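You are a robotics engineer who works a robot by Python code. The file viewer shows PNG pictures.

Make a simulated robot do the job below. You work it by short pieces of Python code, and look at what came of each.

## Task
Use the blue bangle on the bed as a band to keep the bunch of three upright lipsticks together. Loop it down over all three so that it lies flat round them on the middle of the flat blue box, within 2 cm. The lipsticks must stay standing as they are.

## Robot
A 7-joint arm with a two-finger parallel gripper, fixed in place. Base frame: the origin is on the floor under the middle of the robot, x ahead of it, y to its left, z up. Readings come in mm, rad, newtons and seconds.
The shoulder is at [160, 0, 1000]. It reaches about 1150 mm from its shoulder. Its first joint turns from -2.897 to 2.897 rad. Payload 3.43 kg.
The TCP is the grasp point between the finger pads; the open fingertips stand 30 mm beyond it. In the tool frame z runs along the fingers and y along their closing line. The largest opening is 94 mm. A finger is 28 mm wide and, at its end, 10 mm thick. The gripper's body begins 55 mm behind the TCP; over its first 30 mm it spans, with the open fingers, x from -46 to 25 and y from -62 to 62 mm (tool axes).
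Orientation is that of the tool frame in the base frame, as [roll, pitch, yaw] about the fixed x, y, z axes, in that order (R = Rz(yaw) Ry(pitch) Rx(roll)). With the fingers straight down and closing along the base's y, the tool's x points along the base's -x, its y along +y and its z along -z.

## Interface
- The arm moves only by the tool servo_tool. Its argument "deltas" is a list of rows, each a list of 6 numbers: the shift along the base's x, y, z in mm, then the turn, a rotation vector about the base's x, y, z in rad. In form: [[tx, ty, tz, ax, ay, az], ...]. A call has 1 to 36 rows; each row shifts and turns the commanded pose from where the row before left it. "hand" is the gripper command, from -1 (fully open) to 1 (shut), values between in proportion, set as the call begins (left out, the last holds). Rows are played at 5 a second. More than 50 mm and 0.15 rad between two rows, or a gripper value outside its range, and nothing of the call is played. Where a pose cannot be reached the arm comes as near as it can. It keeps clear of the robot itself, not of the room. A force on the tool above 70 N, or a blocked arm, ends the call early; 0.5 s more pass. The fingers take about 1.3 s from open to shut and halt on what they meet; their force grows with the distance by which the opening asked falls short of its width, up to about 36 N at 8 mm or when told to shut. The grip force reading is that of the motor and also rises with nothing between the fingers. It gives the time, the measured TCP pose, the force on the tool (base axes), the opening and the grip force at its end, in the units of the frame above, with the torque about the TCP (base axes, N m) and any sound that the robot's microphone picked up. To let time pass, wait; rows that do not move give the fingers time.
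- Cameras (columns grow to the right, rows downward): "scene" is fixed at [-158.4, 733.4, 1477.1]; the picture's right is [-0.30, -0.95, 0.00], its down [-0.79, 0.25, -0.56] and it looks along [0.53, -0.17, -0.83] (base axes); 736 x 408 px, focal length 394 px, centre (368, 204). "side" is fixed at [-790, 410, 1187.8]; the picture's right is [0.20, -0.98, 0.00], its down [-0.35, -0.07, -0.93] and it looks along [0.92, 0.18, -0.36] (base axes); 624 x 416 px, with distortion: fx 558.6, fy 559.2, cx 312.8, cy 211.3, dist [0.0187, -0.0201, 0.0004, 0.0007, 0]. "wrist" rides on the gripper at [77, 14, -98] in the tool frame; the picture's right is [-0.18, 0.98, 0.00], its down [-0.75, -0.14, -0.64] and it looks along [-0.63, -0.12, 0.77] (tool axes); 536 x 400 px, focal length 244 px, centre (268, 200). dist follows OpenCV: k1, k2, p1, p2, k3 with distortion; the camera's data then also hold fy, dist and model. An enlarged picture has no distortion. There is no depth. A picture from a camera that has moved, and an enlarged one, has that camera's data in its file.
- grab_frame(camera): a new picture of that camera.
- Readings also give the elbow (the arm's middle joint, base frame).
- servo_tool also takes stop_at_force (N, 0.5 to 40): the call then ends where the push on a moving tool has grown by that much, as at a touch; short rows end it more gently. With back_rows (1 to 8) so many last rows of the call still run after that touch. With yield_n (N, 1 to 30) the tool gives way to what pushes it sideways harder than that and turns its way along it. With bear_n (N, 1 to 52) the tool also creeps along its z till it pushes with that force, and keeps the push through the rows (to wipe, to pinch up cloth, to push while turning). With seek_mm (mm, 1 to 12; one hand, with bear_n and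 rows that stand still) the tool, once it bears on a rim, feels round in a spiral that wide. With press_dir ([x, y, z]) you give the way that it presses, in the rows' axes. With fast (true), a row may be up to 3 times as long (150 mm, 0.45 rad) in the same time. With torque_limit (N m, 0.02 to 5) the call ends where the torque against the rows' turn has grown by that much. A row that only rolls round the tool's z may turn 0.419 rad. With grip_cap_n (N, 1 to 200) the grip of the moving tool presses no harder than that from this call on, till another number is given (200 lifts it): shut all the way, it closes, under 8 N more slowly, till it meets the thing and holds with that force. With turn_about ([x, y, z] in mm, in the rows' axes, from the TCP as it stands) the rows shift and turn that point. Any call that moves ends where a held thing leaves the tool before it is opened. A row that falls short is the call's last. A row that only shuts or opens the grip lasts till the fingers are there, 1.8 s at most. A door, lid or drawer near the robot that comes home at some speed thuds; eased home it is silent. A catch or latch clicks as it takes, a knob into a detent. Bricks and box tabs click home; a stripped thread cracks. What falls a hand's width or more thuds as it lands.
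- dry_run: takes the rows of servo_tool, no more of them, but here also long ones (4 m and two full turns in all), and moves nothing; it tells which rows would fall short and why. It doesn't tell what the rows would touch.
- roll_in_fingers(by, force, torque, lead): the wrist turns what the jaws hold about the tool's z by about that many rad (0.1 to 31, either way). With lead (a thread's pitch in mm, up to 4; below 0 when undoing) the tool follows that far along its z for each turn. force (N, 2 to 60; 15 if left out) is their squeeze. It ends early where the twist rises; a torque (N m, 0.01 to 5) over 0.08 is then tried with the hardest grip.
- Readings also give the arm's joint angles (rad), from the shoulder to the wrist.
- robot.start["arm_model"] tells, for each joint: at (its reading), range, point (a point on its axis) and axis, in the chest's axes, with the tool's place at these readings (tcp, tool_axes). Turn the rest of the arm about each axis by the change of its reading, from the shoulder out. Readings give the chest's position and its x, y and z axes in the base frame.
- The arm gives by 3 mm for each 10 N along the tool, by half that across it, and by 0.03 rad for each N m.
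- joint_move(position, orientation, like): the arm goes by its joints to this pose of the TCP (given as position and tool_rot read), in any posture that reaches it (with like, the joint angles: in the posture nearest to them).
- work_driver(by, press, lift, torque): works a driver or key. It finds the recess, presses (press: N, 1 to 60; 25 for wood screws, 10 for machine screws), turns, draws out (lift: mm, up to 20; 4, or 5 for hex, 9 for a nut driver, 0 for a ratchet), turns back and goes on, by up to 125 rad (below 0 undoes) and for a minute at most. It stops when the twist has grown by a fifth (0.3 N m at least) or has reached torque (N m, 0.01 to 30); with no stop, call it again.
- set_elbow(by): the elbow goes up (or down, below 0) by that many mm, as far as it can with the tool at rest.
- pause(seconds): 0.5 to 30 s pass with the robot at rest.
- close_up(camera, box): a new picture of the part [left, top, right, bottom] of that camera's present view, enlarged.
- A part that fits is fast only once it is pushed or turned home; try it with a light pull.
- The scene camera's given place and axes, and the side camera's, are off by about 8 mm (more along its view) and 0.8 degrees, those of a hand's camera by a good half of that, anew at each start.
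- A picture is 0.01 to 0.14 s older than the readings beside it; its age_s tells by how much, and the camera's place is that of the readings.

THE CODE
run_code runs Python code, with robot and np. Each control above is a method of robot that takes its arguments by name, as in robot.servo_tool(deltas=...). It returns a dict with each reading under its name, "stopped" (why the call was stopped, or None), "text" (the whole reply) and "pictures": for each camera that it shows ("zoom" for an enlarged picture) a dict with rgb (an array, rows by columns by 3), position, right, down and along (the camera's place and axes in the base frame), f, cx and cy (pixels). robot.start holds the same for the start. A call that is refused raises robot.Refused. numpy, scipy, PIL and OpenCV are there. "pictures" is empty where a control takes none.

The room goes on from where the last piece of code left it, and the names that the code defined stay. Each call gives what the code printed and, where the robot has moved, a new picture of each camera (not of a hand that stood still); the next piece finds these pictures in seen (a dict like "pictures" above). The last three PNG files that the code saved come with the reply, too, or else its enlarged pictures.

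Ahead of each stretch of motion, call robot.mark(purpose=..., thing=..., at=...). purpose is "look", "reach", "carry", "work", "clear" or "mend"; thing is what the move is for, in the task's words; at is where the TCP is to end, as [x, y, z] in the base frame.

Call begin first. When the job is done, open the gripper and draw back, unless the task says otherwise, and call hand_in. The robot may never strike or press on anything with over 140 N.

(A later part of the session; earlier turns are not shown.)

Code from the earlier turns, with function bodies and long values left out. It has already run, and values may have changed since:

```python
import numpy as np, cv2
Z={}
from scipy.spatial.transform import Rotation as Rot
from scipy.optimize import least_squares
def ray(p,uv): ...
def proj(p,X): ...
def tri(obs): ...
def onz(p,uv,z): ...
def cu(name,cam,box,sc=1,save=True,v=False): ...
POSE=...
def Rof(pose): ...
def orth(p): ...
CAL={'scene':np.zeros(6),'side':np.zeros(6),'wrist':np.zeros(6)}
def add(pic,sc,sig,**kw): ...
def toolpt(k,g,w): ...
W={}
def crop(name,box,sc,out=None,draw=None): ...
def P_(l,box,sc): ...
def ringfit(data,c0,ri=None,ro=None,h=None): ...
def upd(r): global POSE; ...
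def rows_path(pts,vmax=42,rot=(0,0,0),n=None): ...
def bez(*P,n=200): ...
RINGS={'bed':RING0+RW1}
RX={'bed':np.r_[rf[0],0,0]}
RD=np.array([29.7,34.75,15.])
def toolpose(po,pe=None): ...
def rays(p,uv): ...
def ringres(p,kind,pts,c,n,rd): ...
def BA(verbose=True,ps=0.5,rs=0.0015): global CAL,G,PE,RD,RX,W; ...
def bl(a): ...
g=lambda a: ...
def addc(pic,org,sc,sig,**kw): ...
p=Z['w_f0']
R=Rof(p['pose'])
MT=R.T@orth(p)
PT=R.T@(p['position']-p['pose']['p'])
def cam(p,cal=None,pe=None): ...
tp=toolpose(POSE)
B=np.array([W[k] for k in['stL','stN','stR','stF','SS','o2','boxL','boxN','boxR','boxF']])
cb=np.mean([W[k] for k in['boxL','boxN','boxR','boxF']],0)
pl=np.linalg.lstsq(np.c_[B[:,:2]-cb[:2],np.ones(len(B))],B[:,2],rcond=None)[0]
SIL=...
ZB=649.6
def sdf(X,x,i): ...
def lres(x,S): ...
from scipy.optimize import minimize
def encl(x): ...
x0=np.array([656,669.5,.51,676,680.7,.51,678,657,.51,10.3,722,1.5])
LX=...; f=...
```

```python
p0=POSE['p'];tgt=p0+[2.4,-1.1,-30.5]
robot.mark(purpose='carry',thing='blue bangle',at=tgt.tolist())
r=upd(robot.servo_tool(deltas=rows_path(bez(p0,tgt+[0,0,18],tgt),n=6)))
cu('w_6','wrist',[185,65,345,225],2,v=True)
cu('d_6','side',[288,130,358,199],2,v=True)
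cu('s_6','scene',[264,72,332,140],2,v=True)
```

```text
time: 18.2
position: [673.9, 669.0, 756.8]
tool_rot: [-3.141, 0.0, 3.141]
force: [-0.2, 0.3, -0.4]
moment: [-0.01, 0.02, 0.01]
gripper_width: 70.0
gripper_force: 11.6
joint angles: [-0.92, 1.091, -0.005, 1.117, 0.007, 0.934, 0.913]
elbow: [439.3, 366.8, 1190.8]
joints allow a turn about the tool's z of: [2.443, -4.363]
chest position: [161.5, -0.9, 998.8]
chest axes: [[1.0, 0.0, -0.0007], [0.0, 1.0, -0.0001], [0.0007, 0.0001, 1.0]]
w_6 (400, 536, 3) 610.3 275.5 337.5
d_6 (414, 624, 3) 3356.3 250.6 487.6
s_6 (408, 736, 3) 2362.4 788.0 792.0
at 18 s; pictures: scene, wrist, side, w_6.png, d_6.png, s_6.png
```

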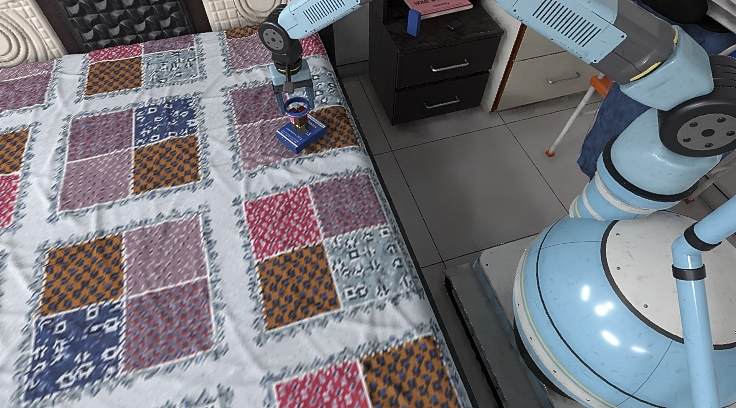

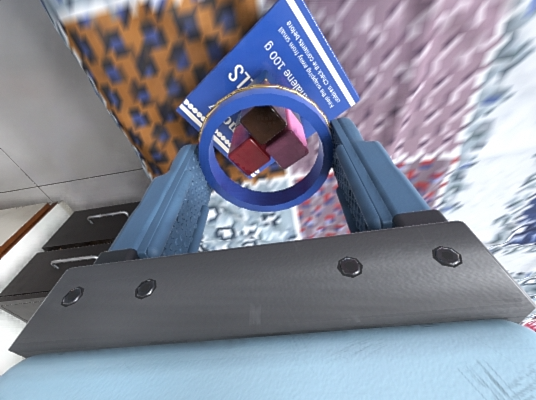

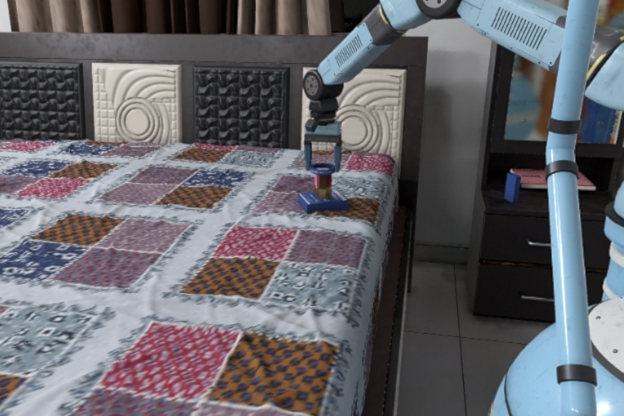

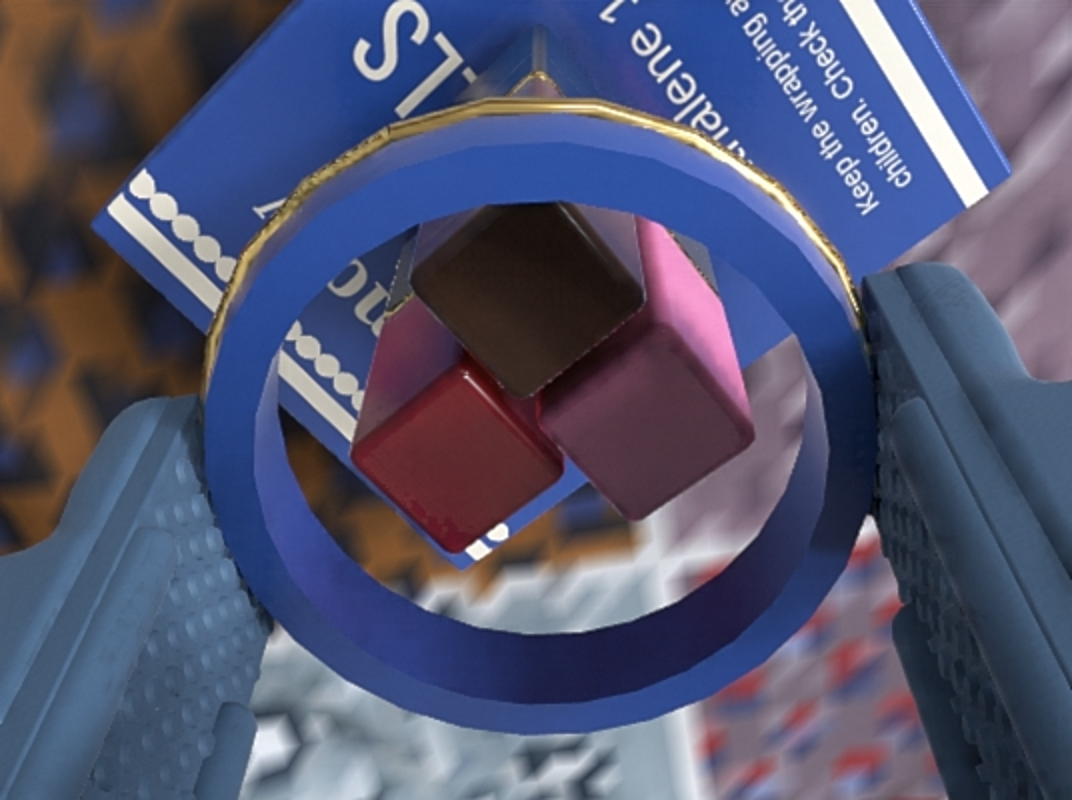

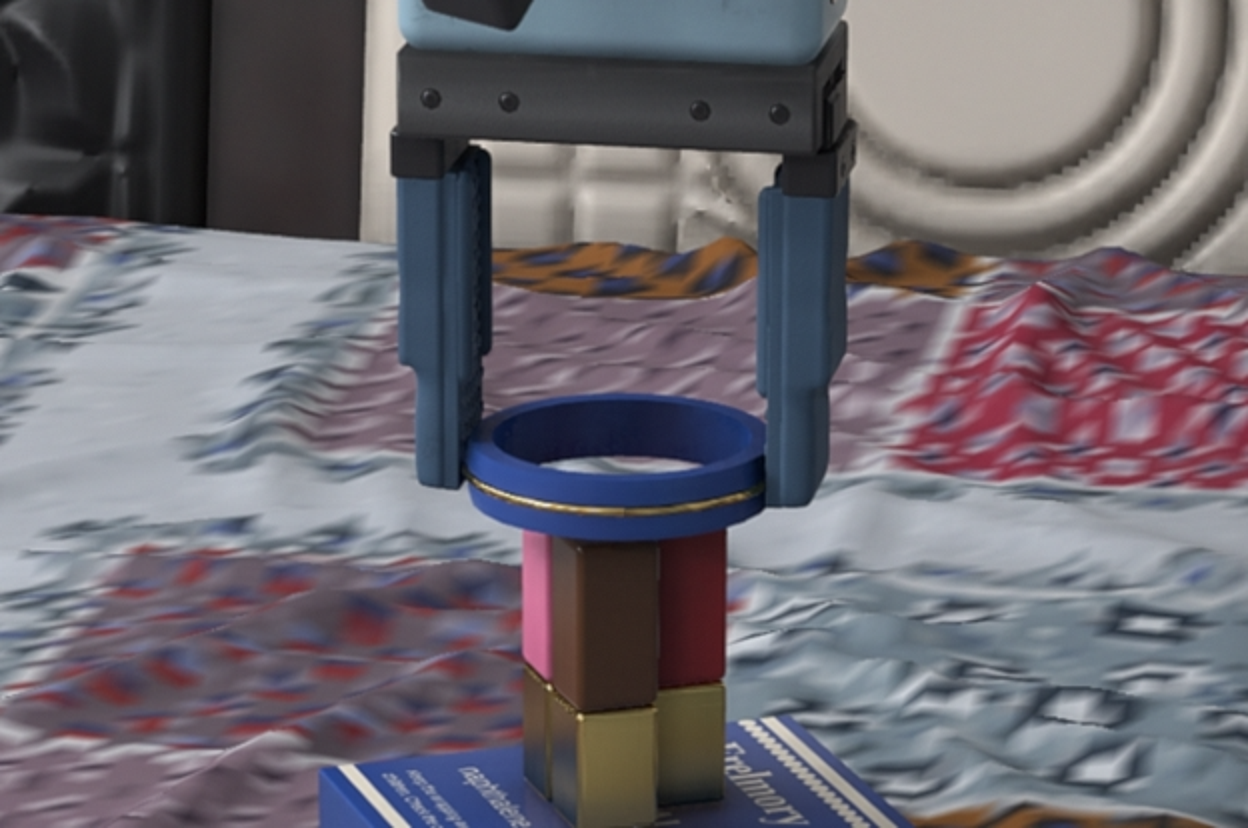

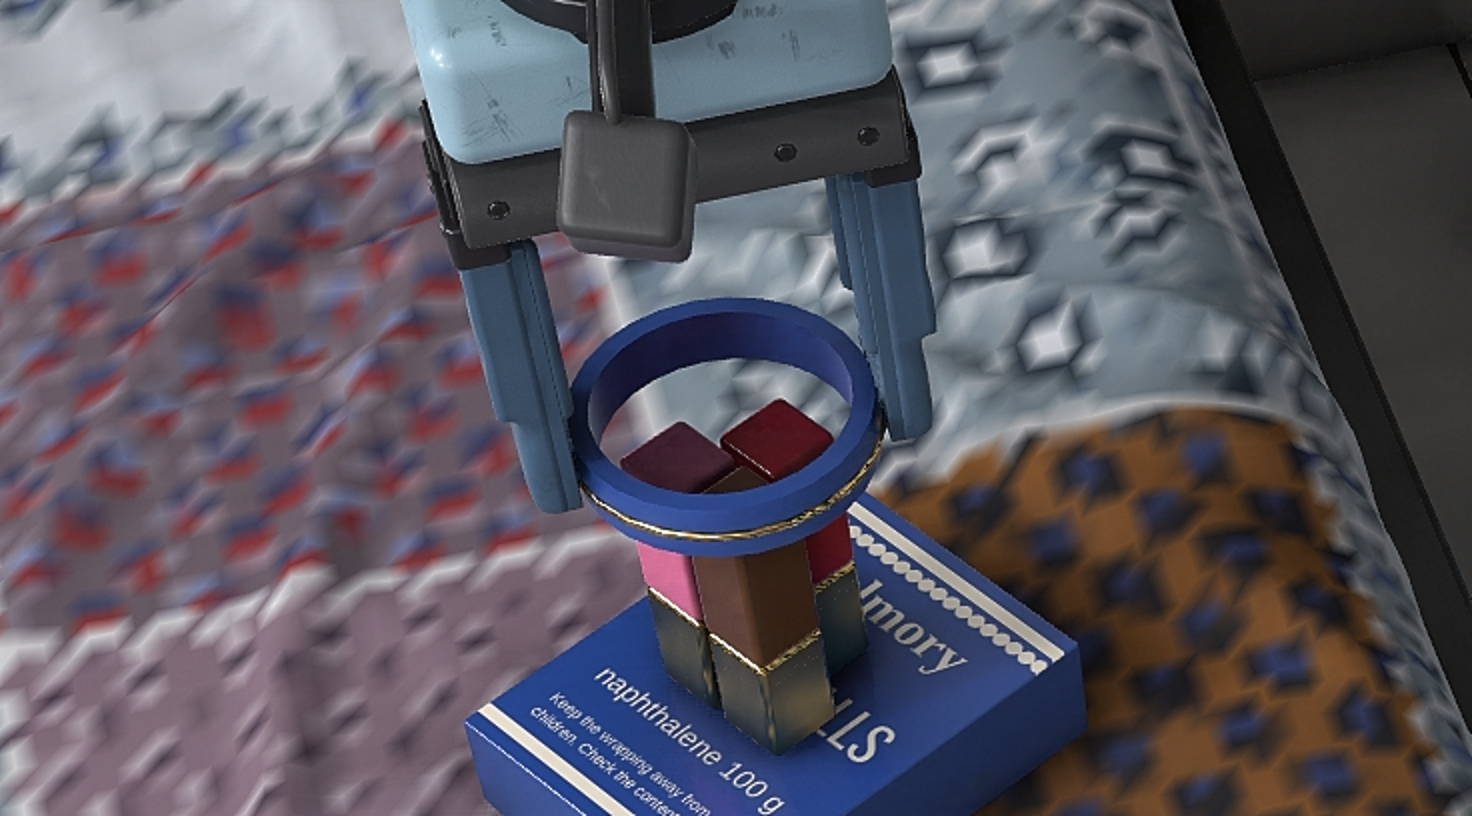

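```python
add('d_6',2,.6,S1=(430,98),S2=(509,102),S3=(700,111),S4=(779,114))
add('s_6',2,.6,S1=(498,210),S3=(786,152),S4=(868,135))
add('d_6',2,1.5,Tpn=(460,488),Tmn=(766,507));add('s_6',2,1.5,Tpn=(582,507),Tmn=(890,441))
add('w_6',2,.6,stL=(978,200),stR=(114,201),stF=(478,558))
add('w_6',2,1.,boxL=(1011,173),boxR=(90,225),boxF=(461,571),bg=(539,73))
s=BA(ps=1.,rs=.003)
tp=toolpose(POSE);rc=tp[0]+tp[1]@RX['held5'][:3];print('ring top world',rc)
SIL+=[('w_6',1,P_([(754,438),(735,360),(695,482),(635,521),(585,473),(543,425)],(0,0),2)),
('w_6',2,P_([(350,454),(400,506),(455,554),(510,514),(563,468),(367,385)],(0,0),2)),
('w_6',0,P_([(411,280),(465,345),(523,398),(585,353),(645,300),(640,250),(416,250)],(0,0),2))]
f=least_squares(lres,LX,args=(SIL,),loss='soft_l1',f_scale=.3);LX=f.x
print(LX,np.sqrt(np.mean(f.fun**2)),encl(LX),'offset',encl(LX)[0]-rc[:2])
```

```text
scene [ 4.22  1.88 -9.  ] [-0.34  0.12 -0.24]
side [6.21 3.77 3.92] [-0.46  0.05  0.16]
wrist [ 0.57  4.23 10.77] [ 0.26  0.09 -0.01]
G [ 24.11  39.37  21.61 -63.85  23.6   47.06 -55.14  13.54  30.03   0.65] RD [29.82 34.78 13.79] cost 195.71187955468 557
ring bed [ 85.78 771.55 632.99] [-0.14  0.28]
ring bed2 [  8.76 764.93 632.98] [-0.05  0.35]
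ring held5 [ 1.52  0.17 18.7 ] [-0.04  0.23]
pose err 0 [0.06 0.58 0.14] [-0.04 -0.06 -0.03]
pose err 1 [ 0.04  0.55 -0.45] [-0.05  0.08  0.03]
pose err 2 [0.43 0.05 0.28] [-0.   -0.09 -0.02]
pose err 5 [-0.21 -0.75 -0.33] [-0.04  0.03 -0.03]
pose err 6 [-0.22 -0.21  0.42] [0.09 0.13 0.11]
SS [644.5  650.76 649.4 ]
bg [646.34 673.02 678.79]
boxF [739.82 639.25 649.5 ]
boxL [681.38 742.67 649.27]
boxN [603.07 698.33 649.39]
boxR [662.23 595.19 649.24]
fl1 [1041.23  219.25    0.11]
o2 [638.58 679.88 649.26]
stF [737.06 643.64 649.52]
stL [684.71 737.43 649.14]
stN [607.44 693.84 648.99]
stR [659.24 600.76 649.68]
ring top world [672.11 668.98 738.53]
[658.98 669.8    0.52 678.3  680.64   0.51 678.77 656.98   0.48   9.81 719.52   1.87] 0.16243254257058404 (array([671.78, 669.6 ]), np.float64(25.708645002084587), np.float64(26.48241535959439)) offset [-0.33  0.62]
at 18 s; pictures: none, as the robot has not moved
```

```python
p0=POSE['p'];tgt=p0+[-0.3,0.6,-75.3]
robot.mark(purpose='carry',thing='blue bangle',at=tgt.tolist())
rows=rows_path([p0,p0+[-.3,.6,-4],tgt],n=20)
r=upd(robot.servo_tool(deltas=rows,stop_at_force=3))
cu('w_7','wrist',[165,65,365,265],2,v=True)
cu('d_7','side',[288,155,358,224],2,v=True)
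cu('s_7','scene',[266,88,334,156],2,v=True)
```

```text
time: 22.4
position: [673.0, 669.4, 682.5]
tool_rot: [-3.141, -0.001, 3.141]
force: [-0.1, -0.4, 0.6]
moment: [0.02, -0.03, 0.01]
gripper_width: 70.0
gripper_force: 11.7
joint angles: [-0.92, 1.194, -0.005, 1.086, 0.009, 0.862, 0.913]
elbow: [450.0, 378.8, 1145.7]
joints allow a turn about the tool's z of: [2.443, -4.363]
chest position: [161.4, -0.9, 998.8]
chest axes: [[1.0, 0.0, -0.0006], [0.0, 1.0, -0.0001], [0.0006, 0.0001, 1.0]]
w_7 (400, 536, 3) 488.2 274.0 270.0
d_7 (414, 624, 3) 3352.3 250.6 337.6
s_7 (408, 736, 3) 2362.4 776.0 696.0
at 22 s; pictures: scene, wrist, side, w_7.png, d_7.png, s_7.png
```

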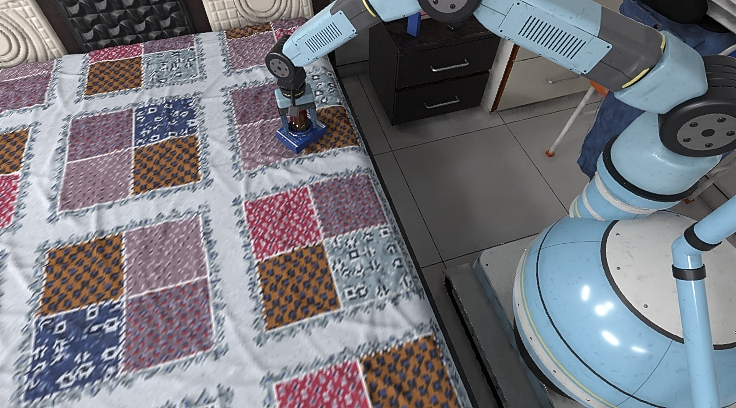

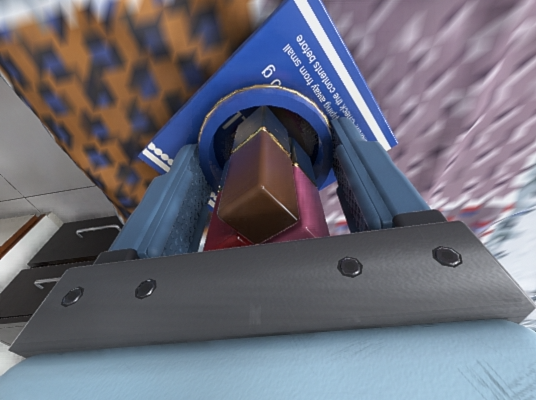

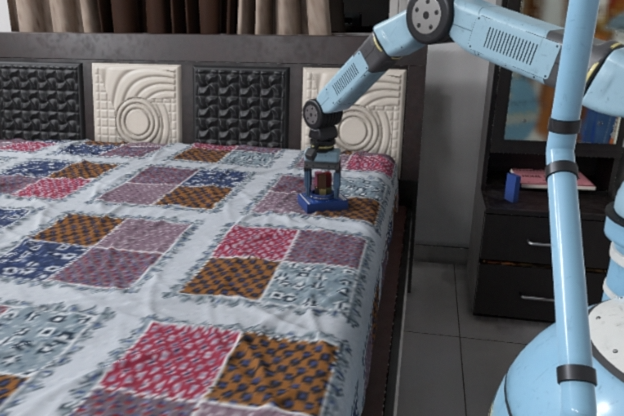

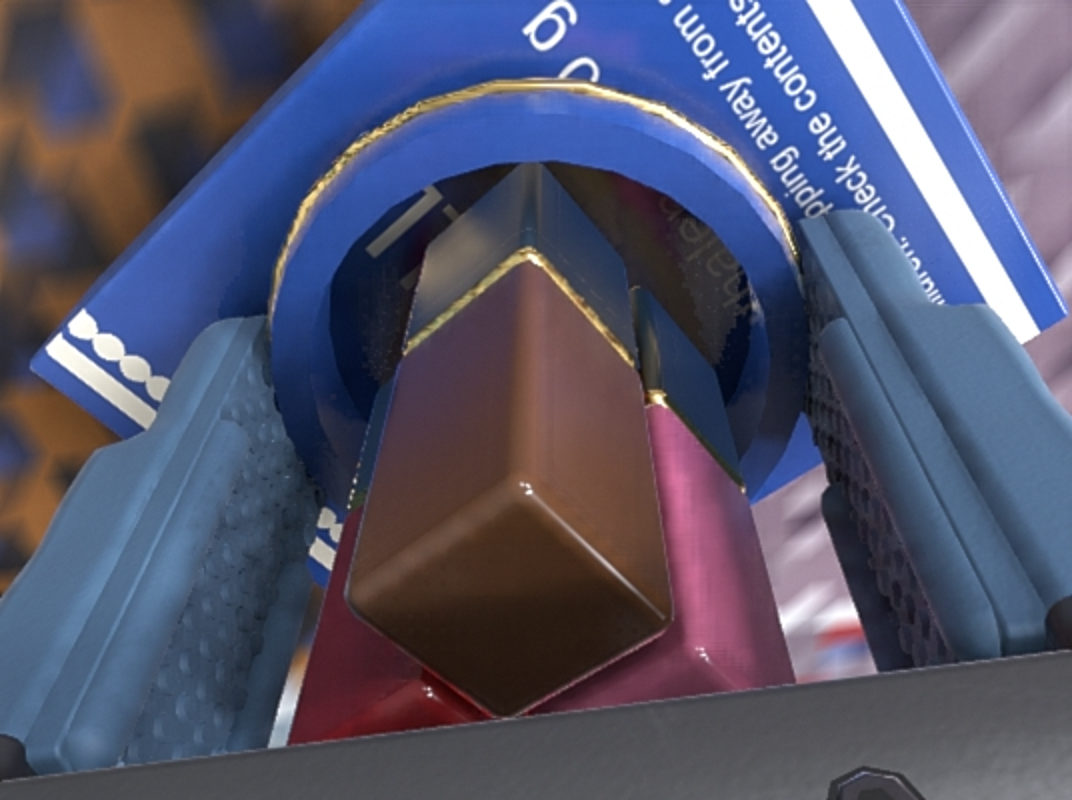

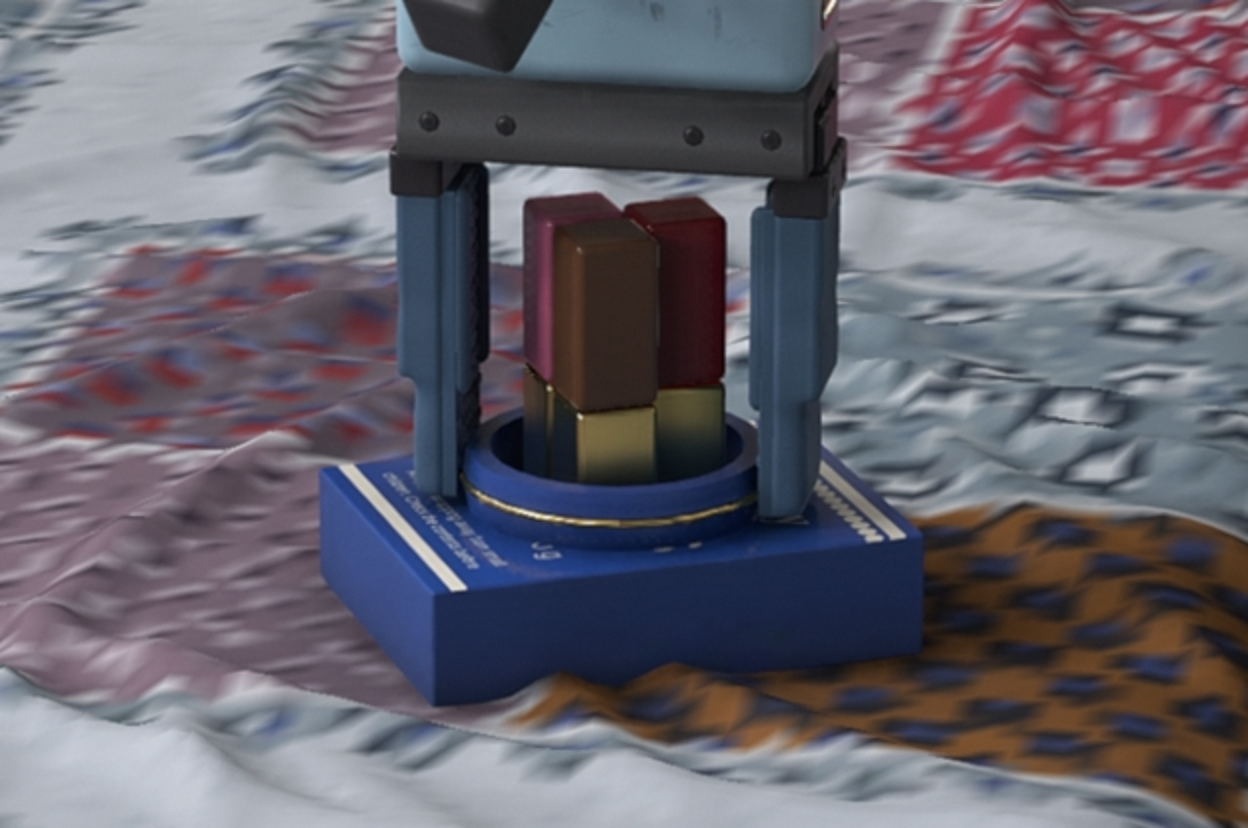

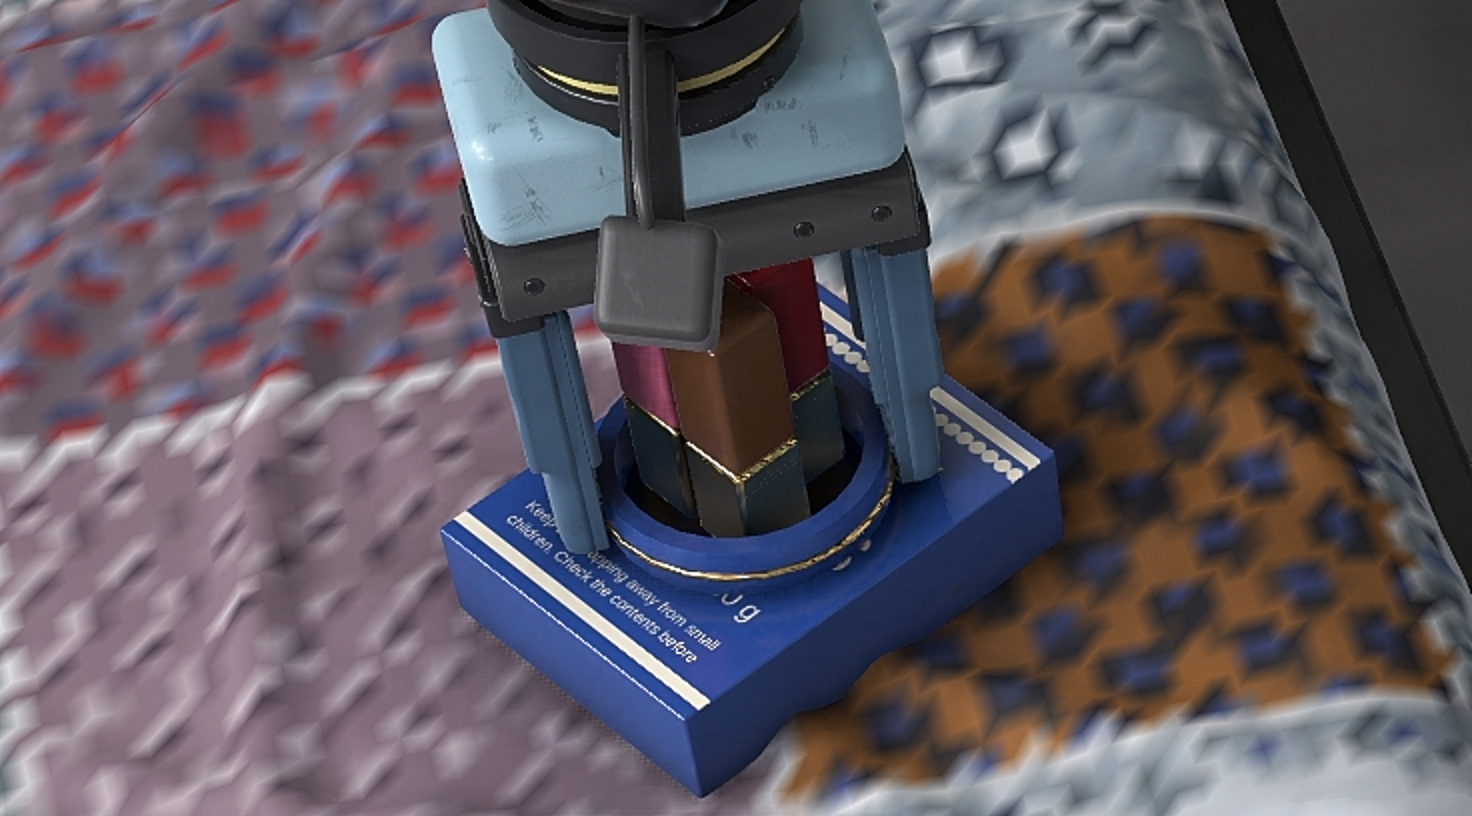

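```python
p0=POSE['p'];tgt=p0+[0,0,165]
robot.mark(purpose='clear',thing='blue bangle',at=tgt.tolist())
r=upd(robot.servo_tool(deltas=[[0]*6]*4+rows_path([p0,tgt],n=10),hand=-1))
cu('w_8','wrist',[190,0,350,150],2,v=True)
cu('d_8','side',[288,158,358,228],2,v=True)
cu('s_8','scene',[265,90,335,160],2,v=True)
```

```text
time: 26.0
position: [673.1, 669.3, 848.6]
tool_rot: [-3.141, -0.001, 3.141]
force: [-0.3, -0.2, 1.1]
moment: [-0.01, -0.01, 0.0]
gripper_width: 93.6
gripper_force: 0.0
joint angles: [-0.922, 0.988, -0.009, 1.107, 0.009, 1.047, 0.913]
elbow: [425.6, 350.7, 1239.2]
joints allow a turn about the tool's z of: [2.443, -4.363]
chest position: [161.4, -0.9, 998.8]
chest axes: [[1.0, 0.0, -0.0006], [0.0, 1.0, 0.0], [0.0006, 0.0, 1.0]]
w_8 (400, 536, 3) 651.0 262.7 533.3
d_8 (414, 624, 3) 3305.6 251.5 315.1
s_8 (408, 736, 3) 2294.9 764.3 664.5
at 26 s; pictures: scene, wrist, side, w_8.png, d_8.png, s_8.png
```

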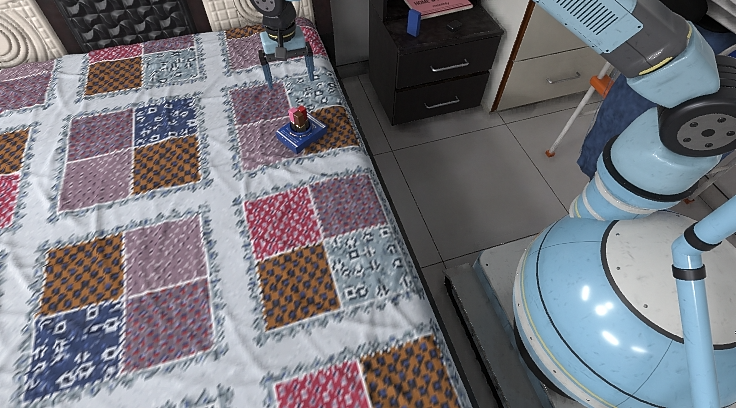

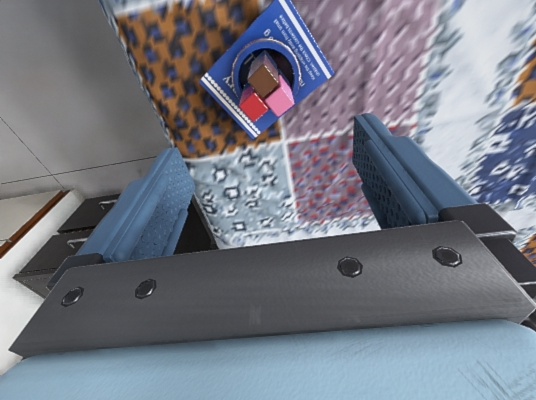

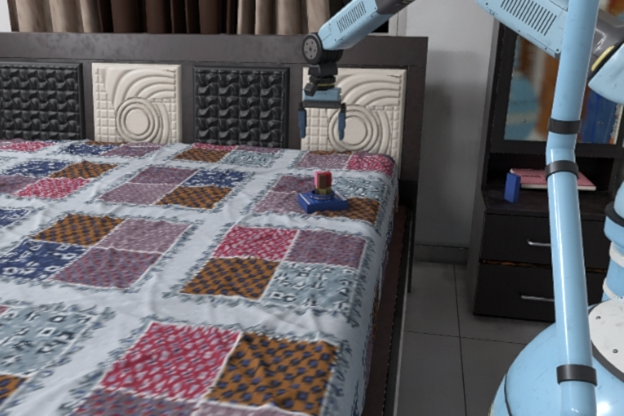

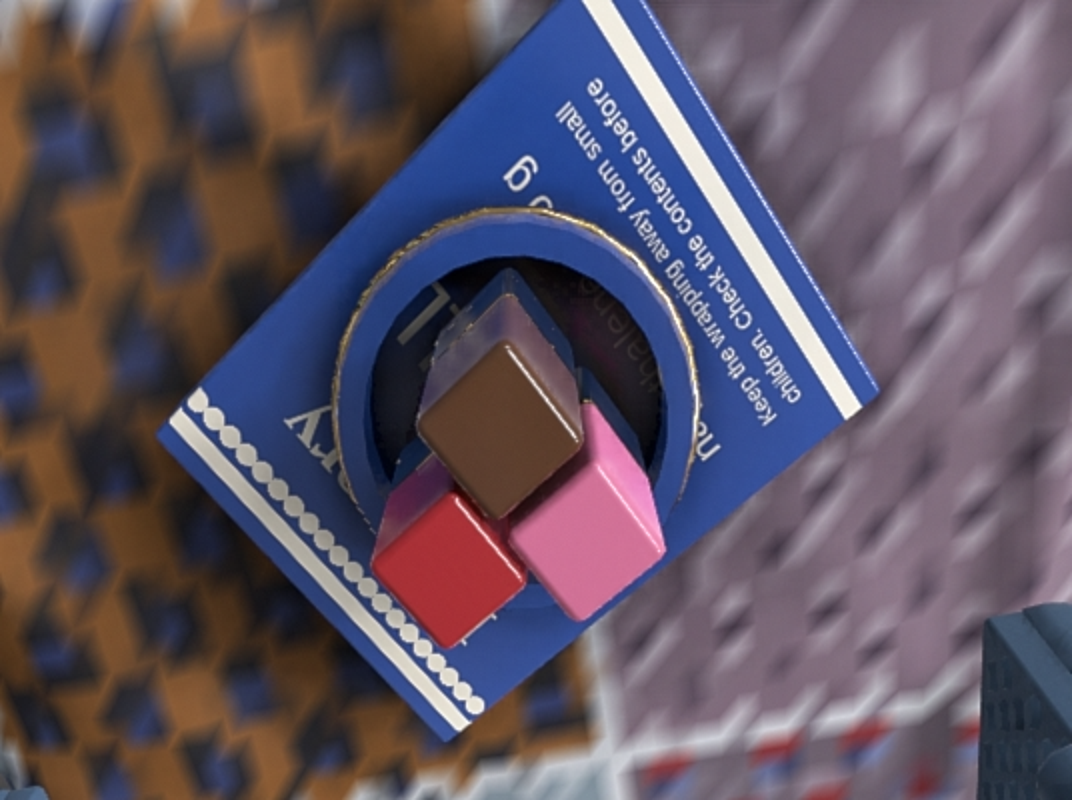

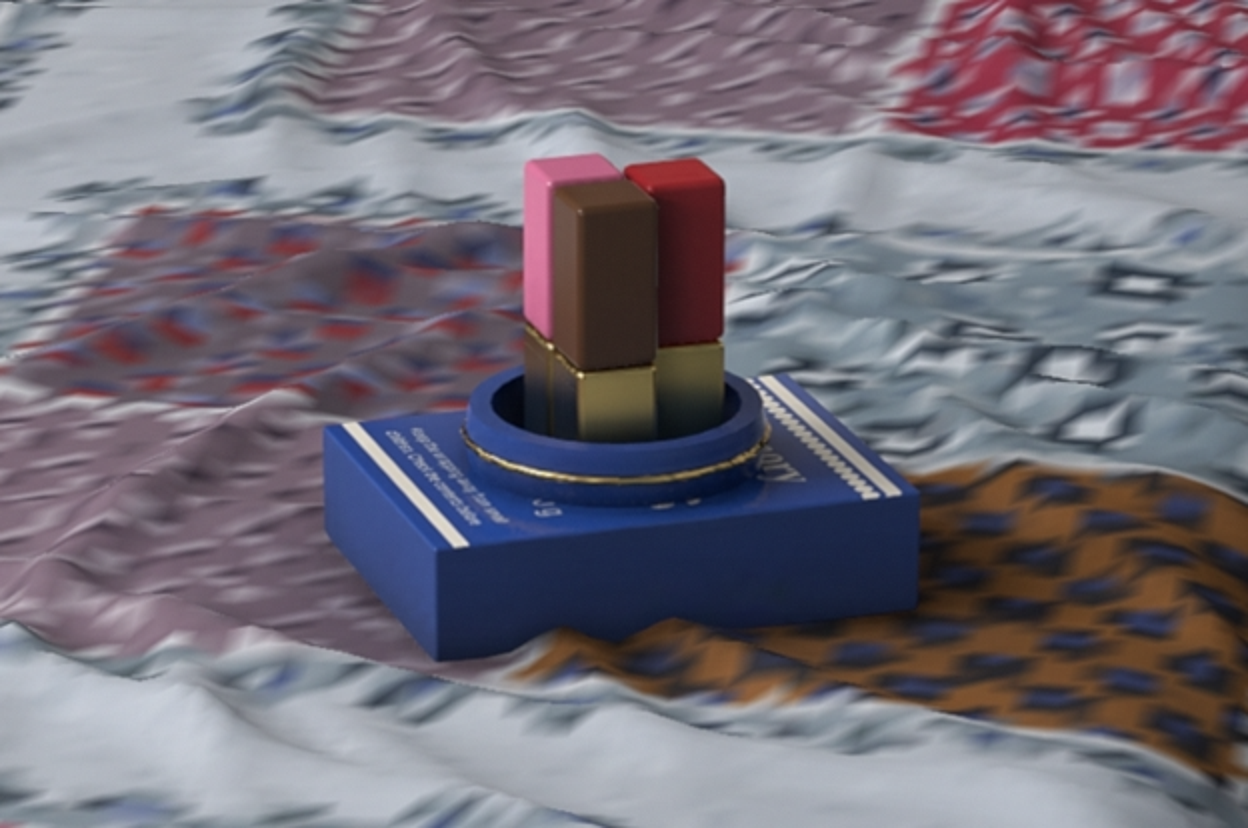

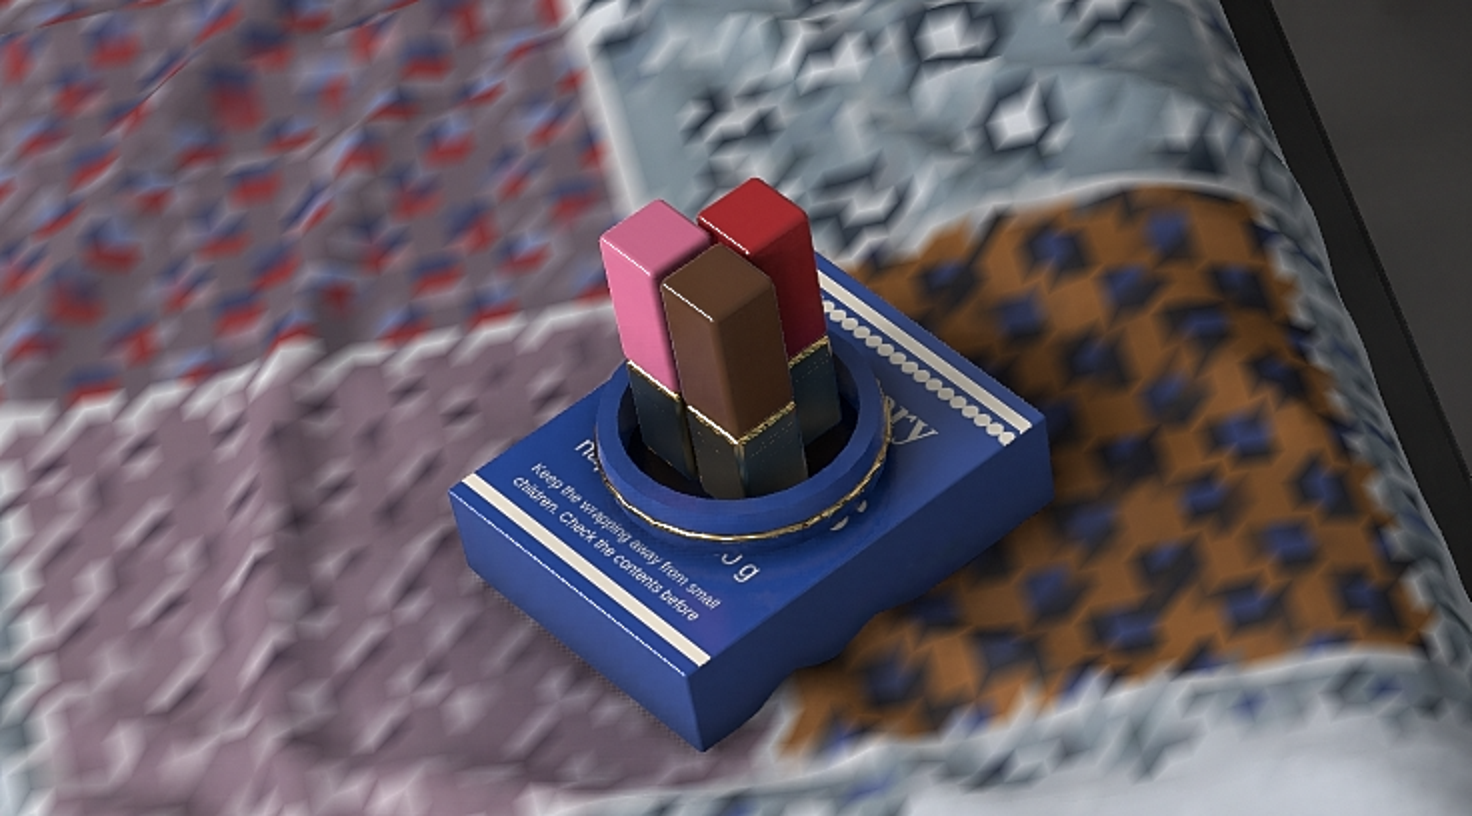

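```python
fin=[('w_8','in',P_([(515,256),(580,271),(635,320),(661,390),(450,272),(395,322),(372,390)],(0,0),2)),
('s_8','in',P_([(730,499),(670,489),(630,460),(617,420),(800,484),(848,445),(858,400)],(0,0),2)),
('d_8','in',P_([(615,442),(540,433),(491,405),(690,435),(740,405)],(0,0),2))]
c,n,*_=ringfit(fin,np.array([672,669,663.]),ri=RD[0],ro=RD[1])
cb=np.mean([W[k] for k in['boxL','boxN','boxR','boxF']],0);print('offset from box middle',c-cb)
g=lambda a:cv2.cvtColor(a[85:175,290:415],cv2.COLOR_RGB2GRAY).astype(np.float32)
print('caps shift px',cv2.phaseCorrelate(g(Z['s_box']['rgb']),g(Z['s_8']['rgb'])))
```

```text
top centre [672.09 669.09 663.52] tilt deg [0.84 0.25] ri,ro,h [29.75 34.78 16.  ] rms 0.52
offset from box middle [ 0.47  0.23 14.17]
caps shift px ((0.4264800751523694, -0.12490293555826071), 0.9889514946831597)
at 26 s; pictures: none, as the robot has not moved
```

Request:
hand_in()

```text
Handed in.
```

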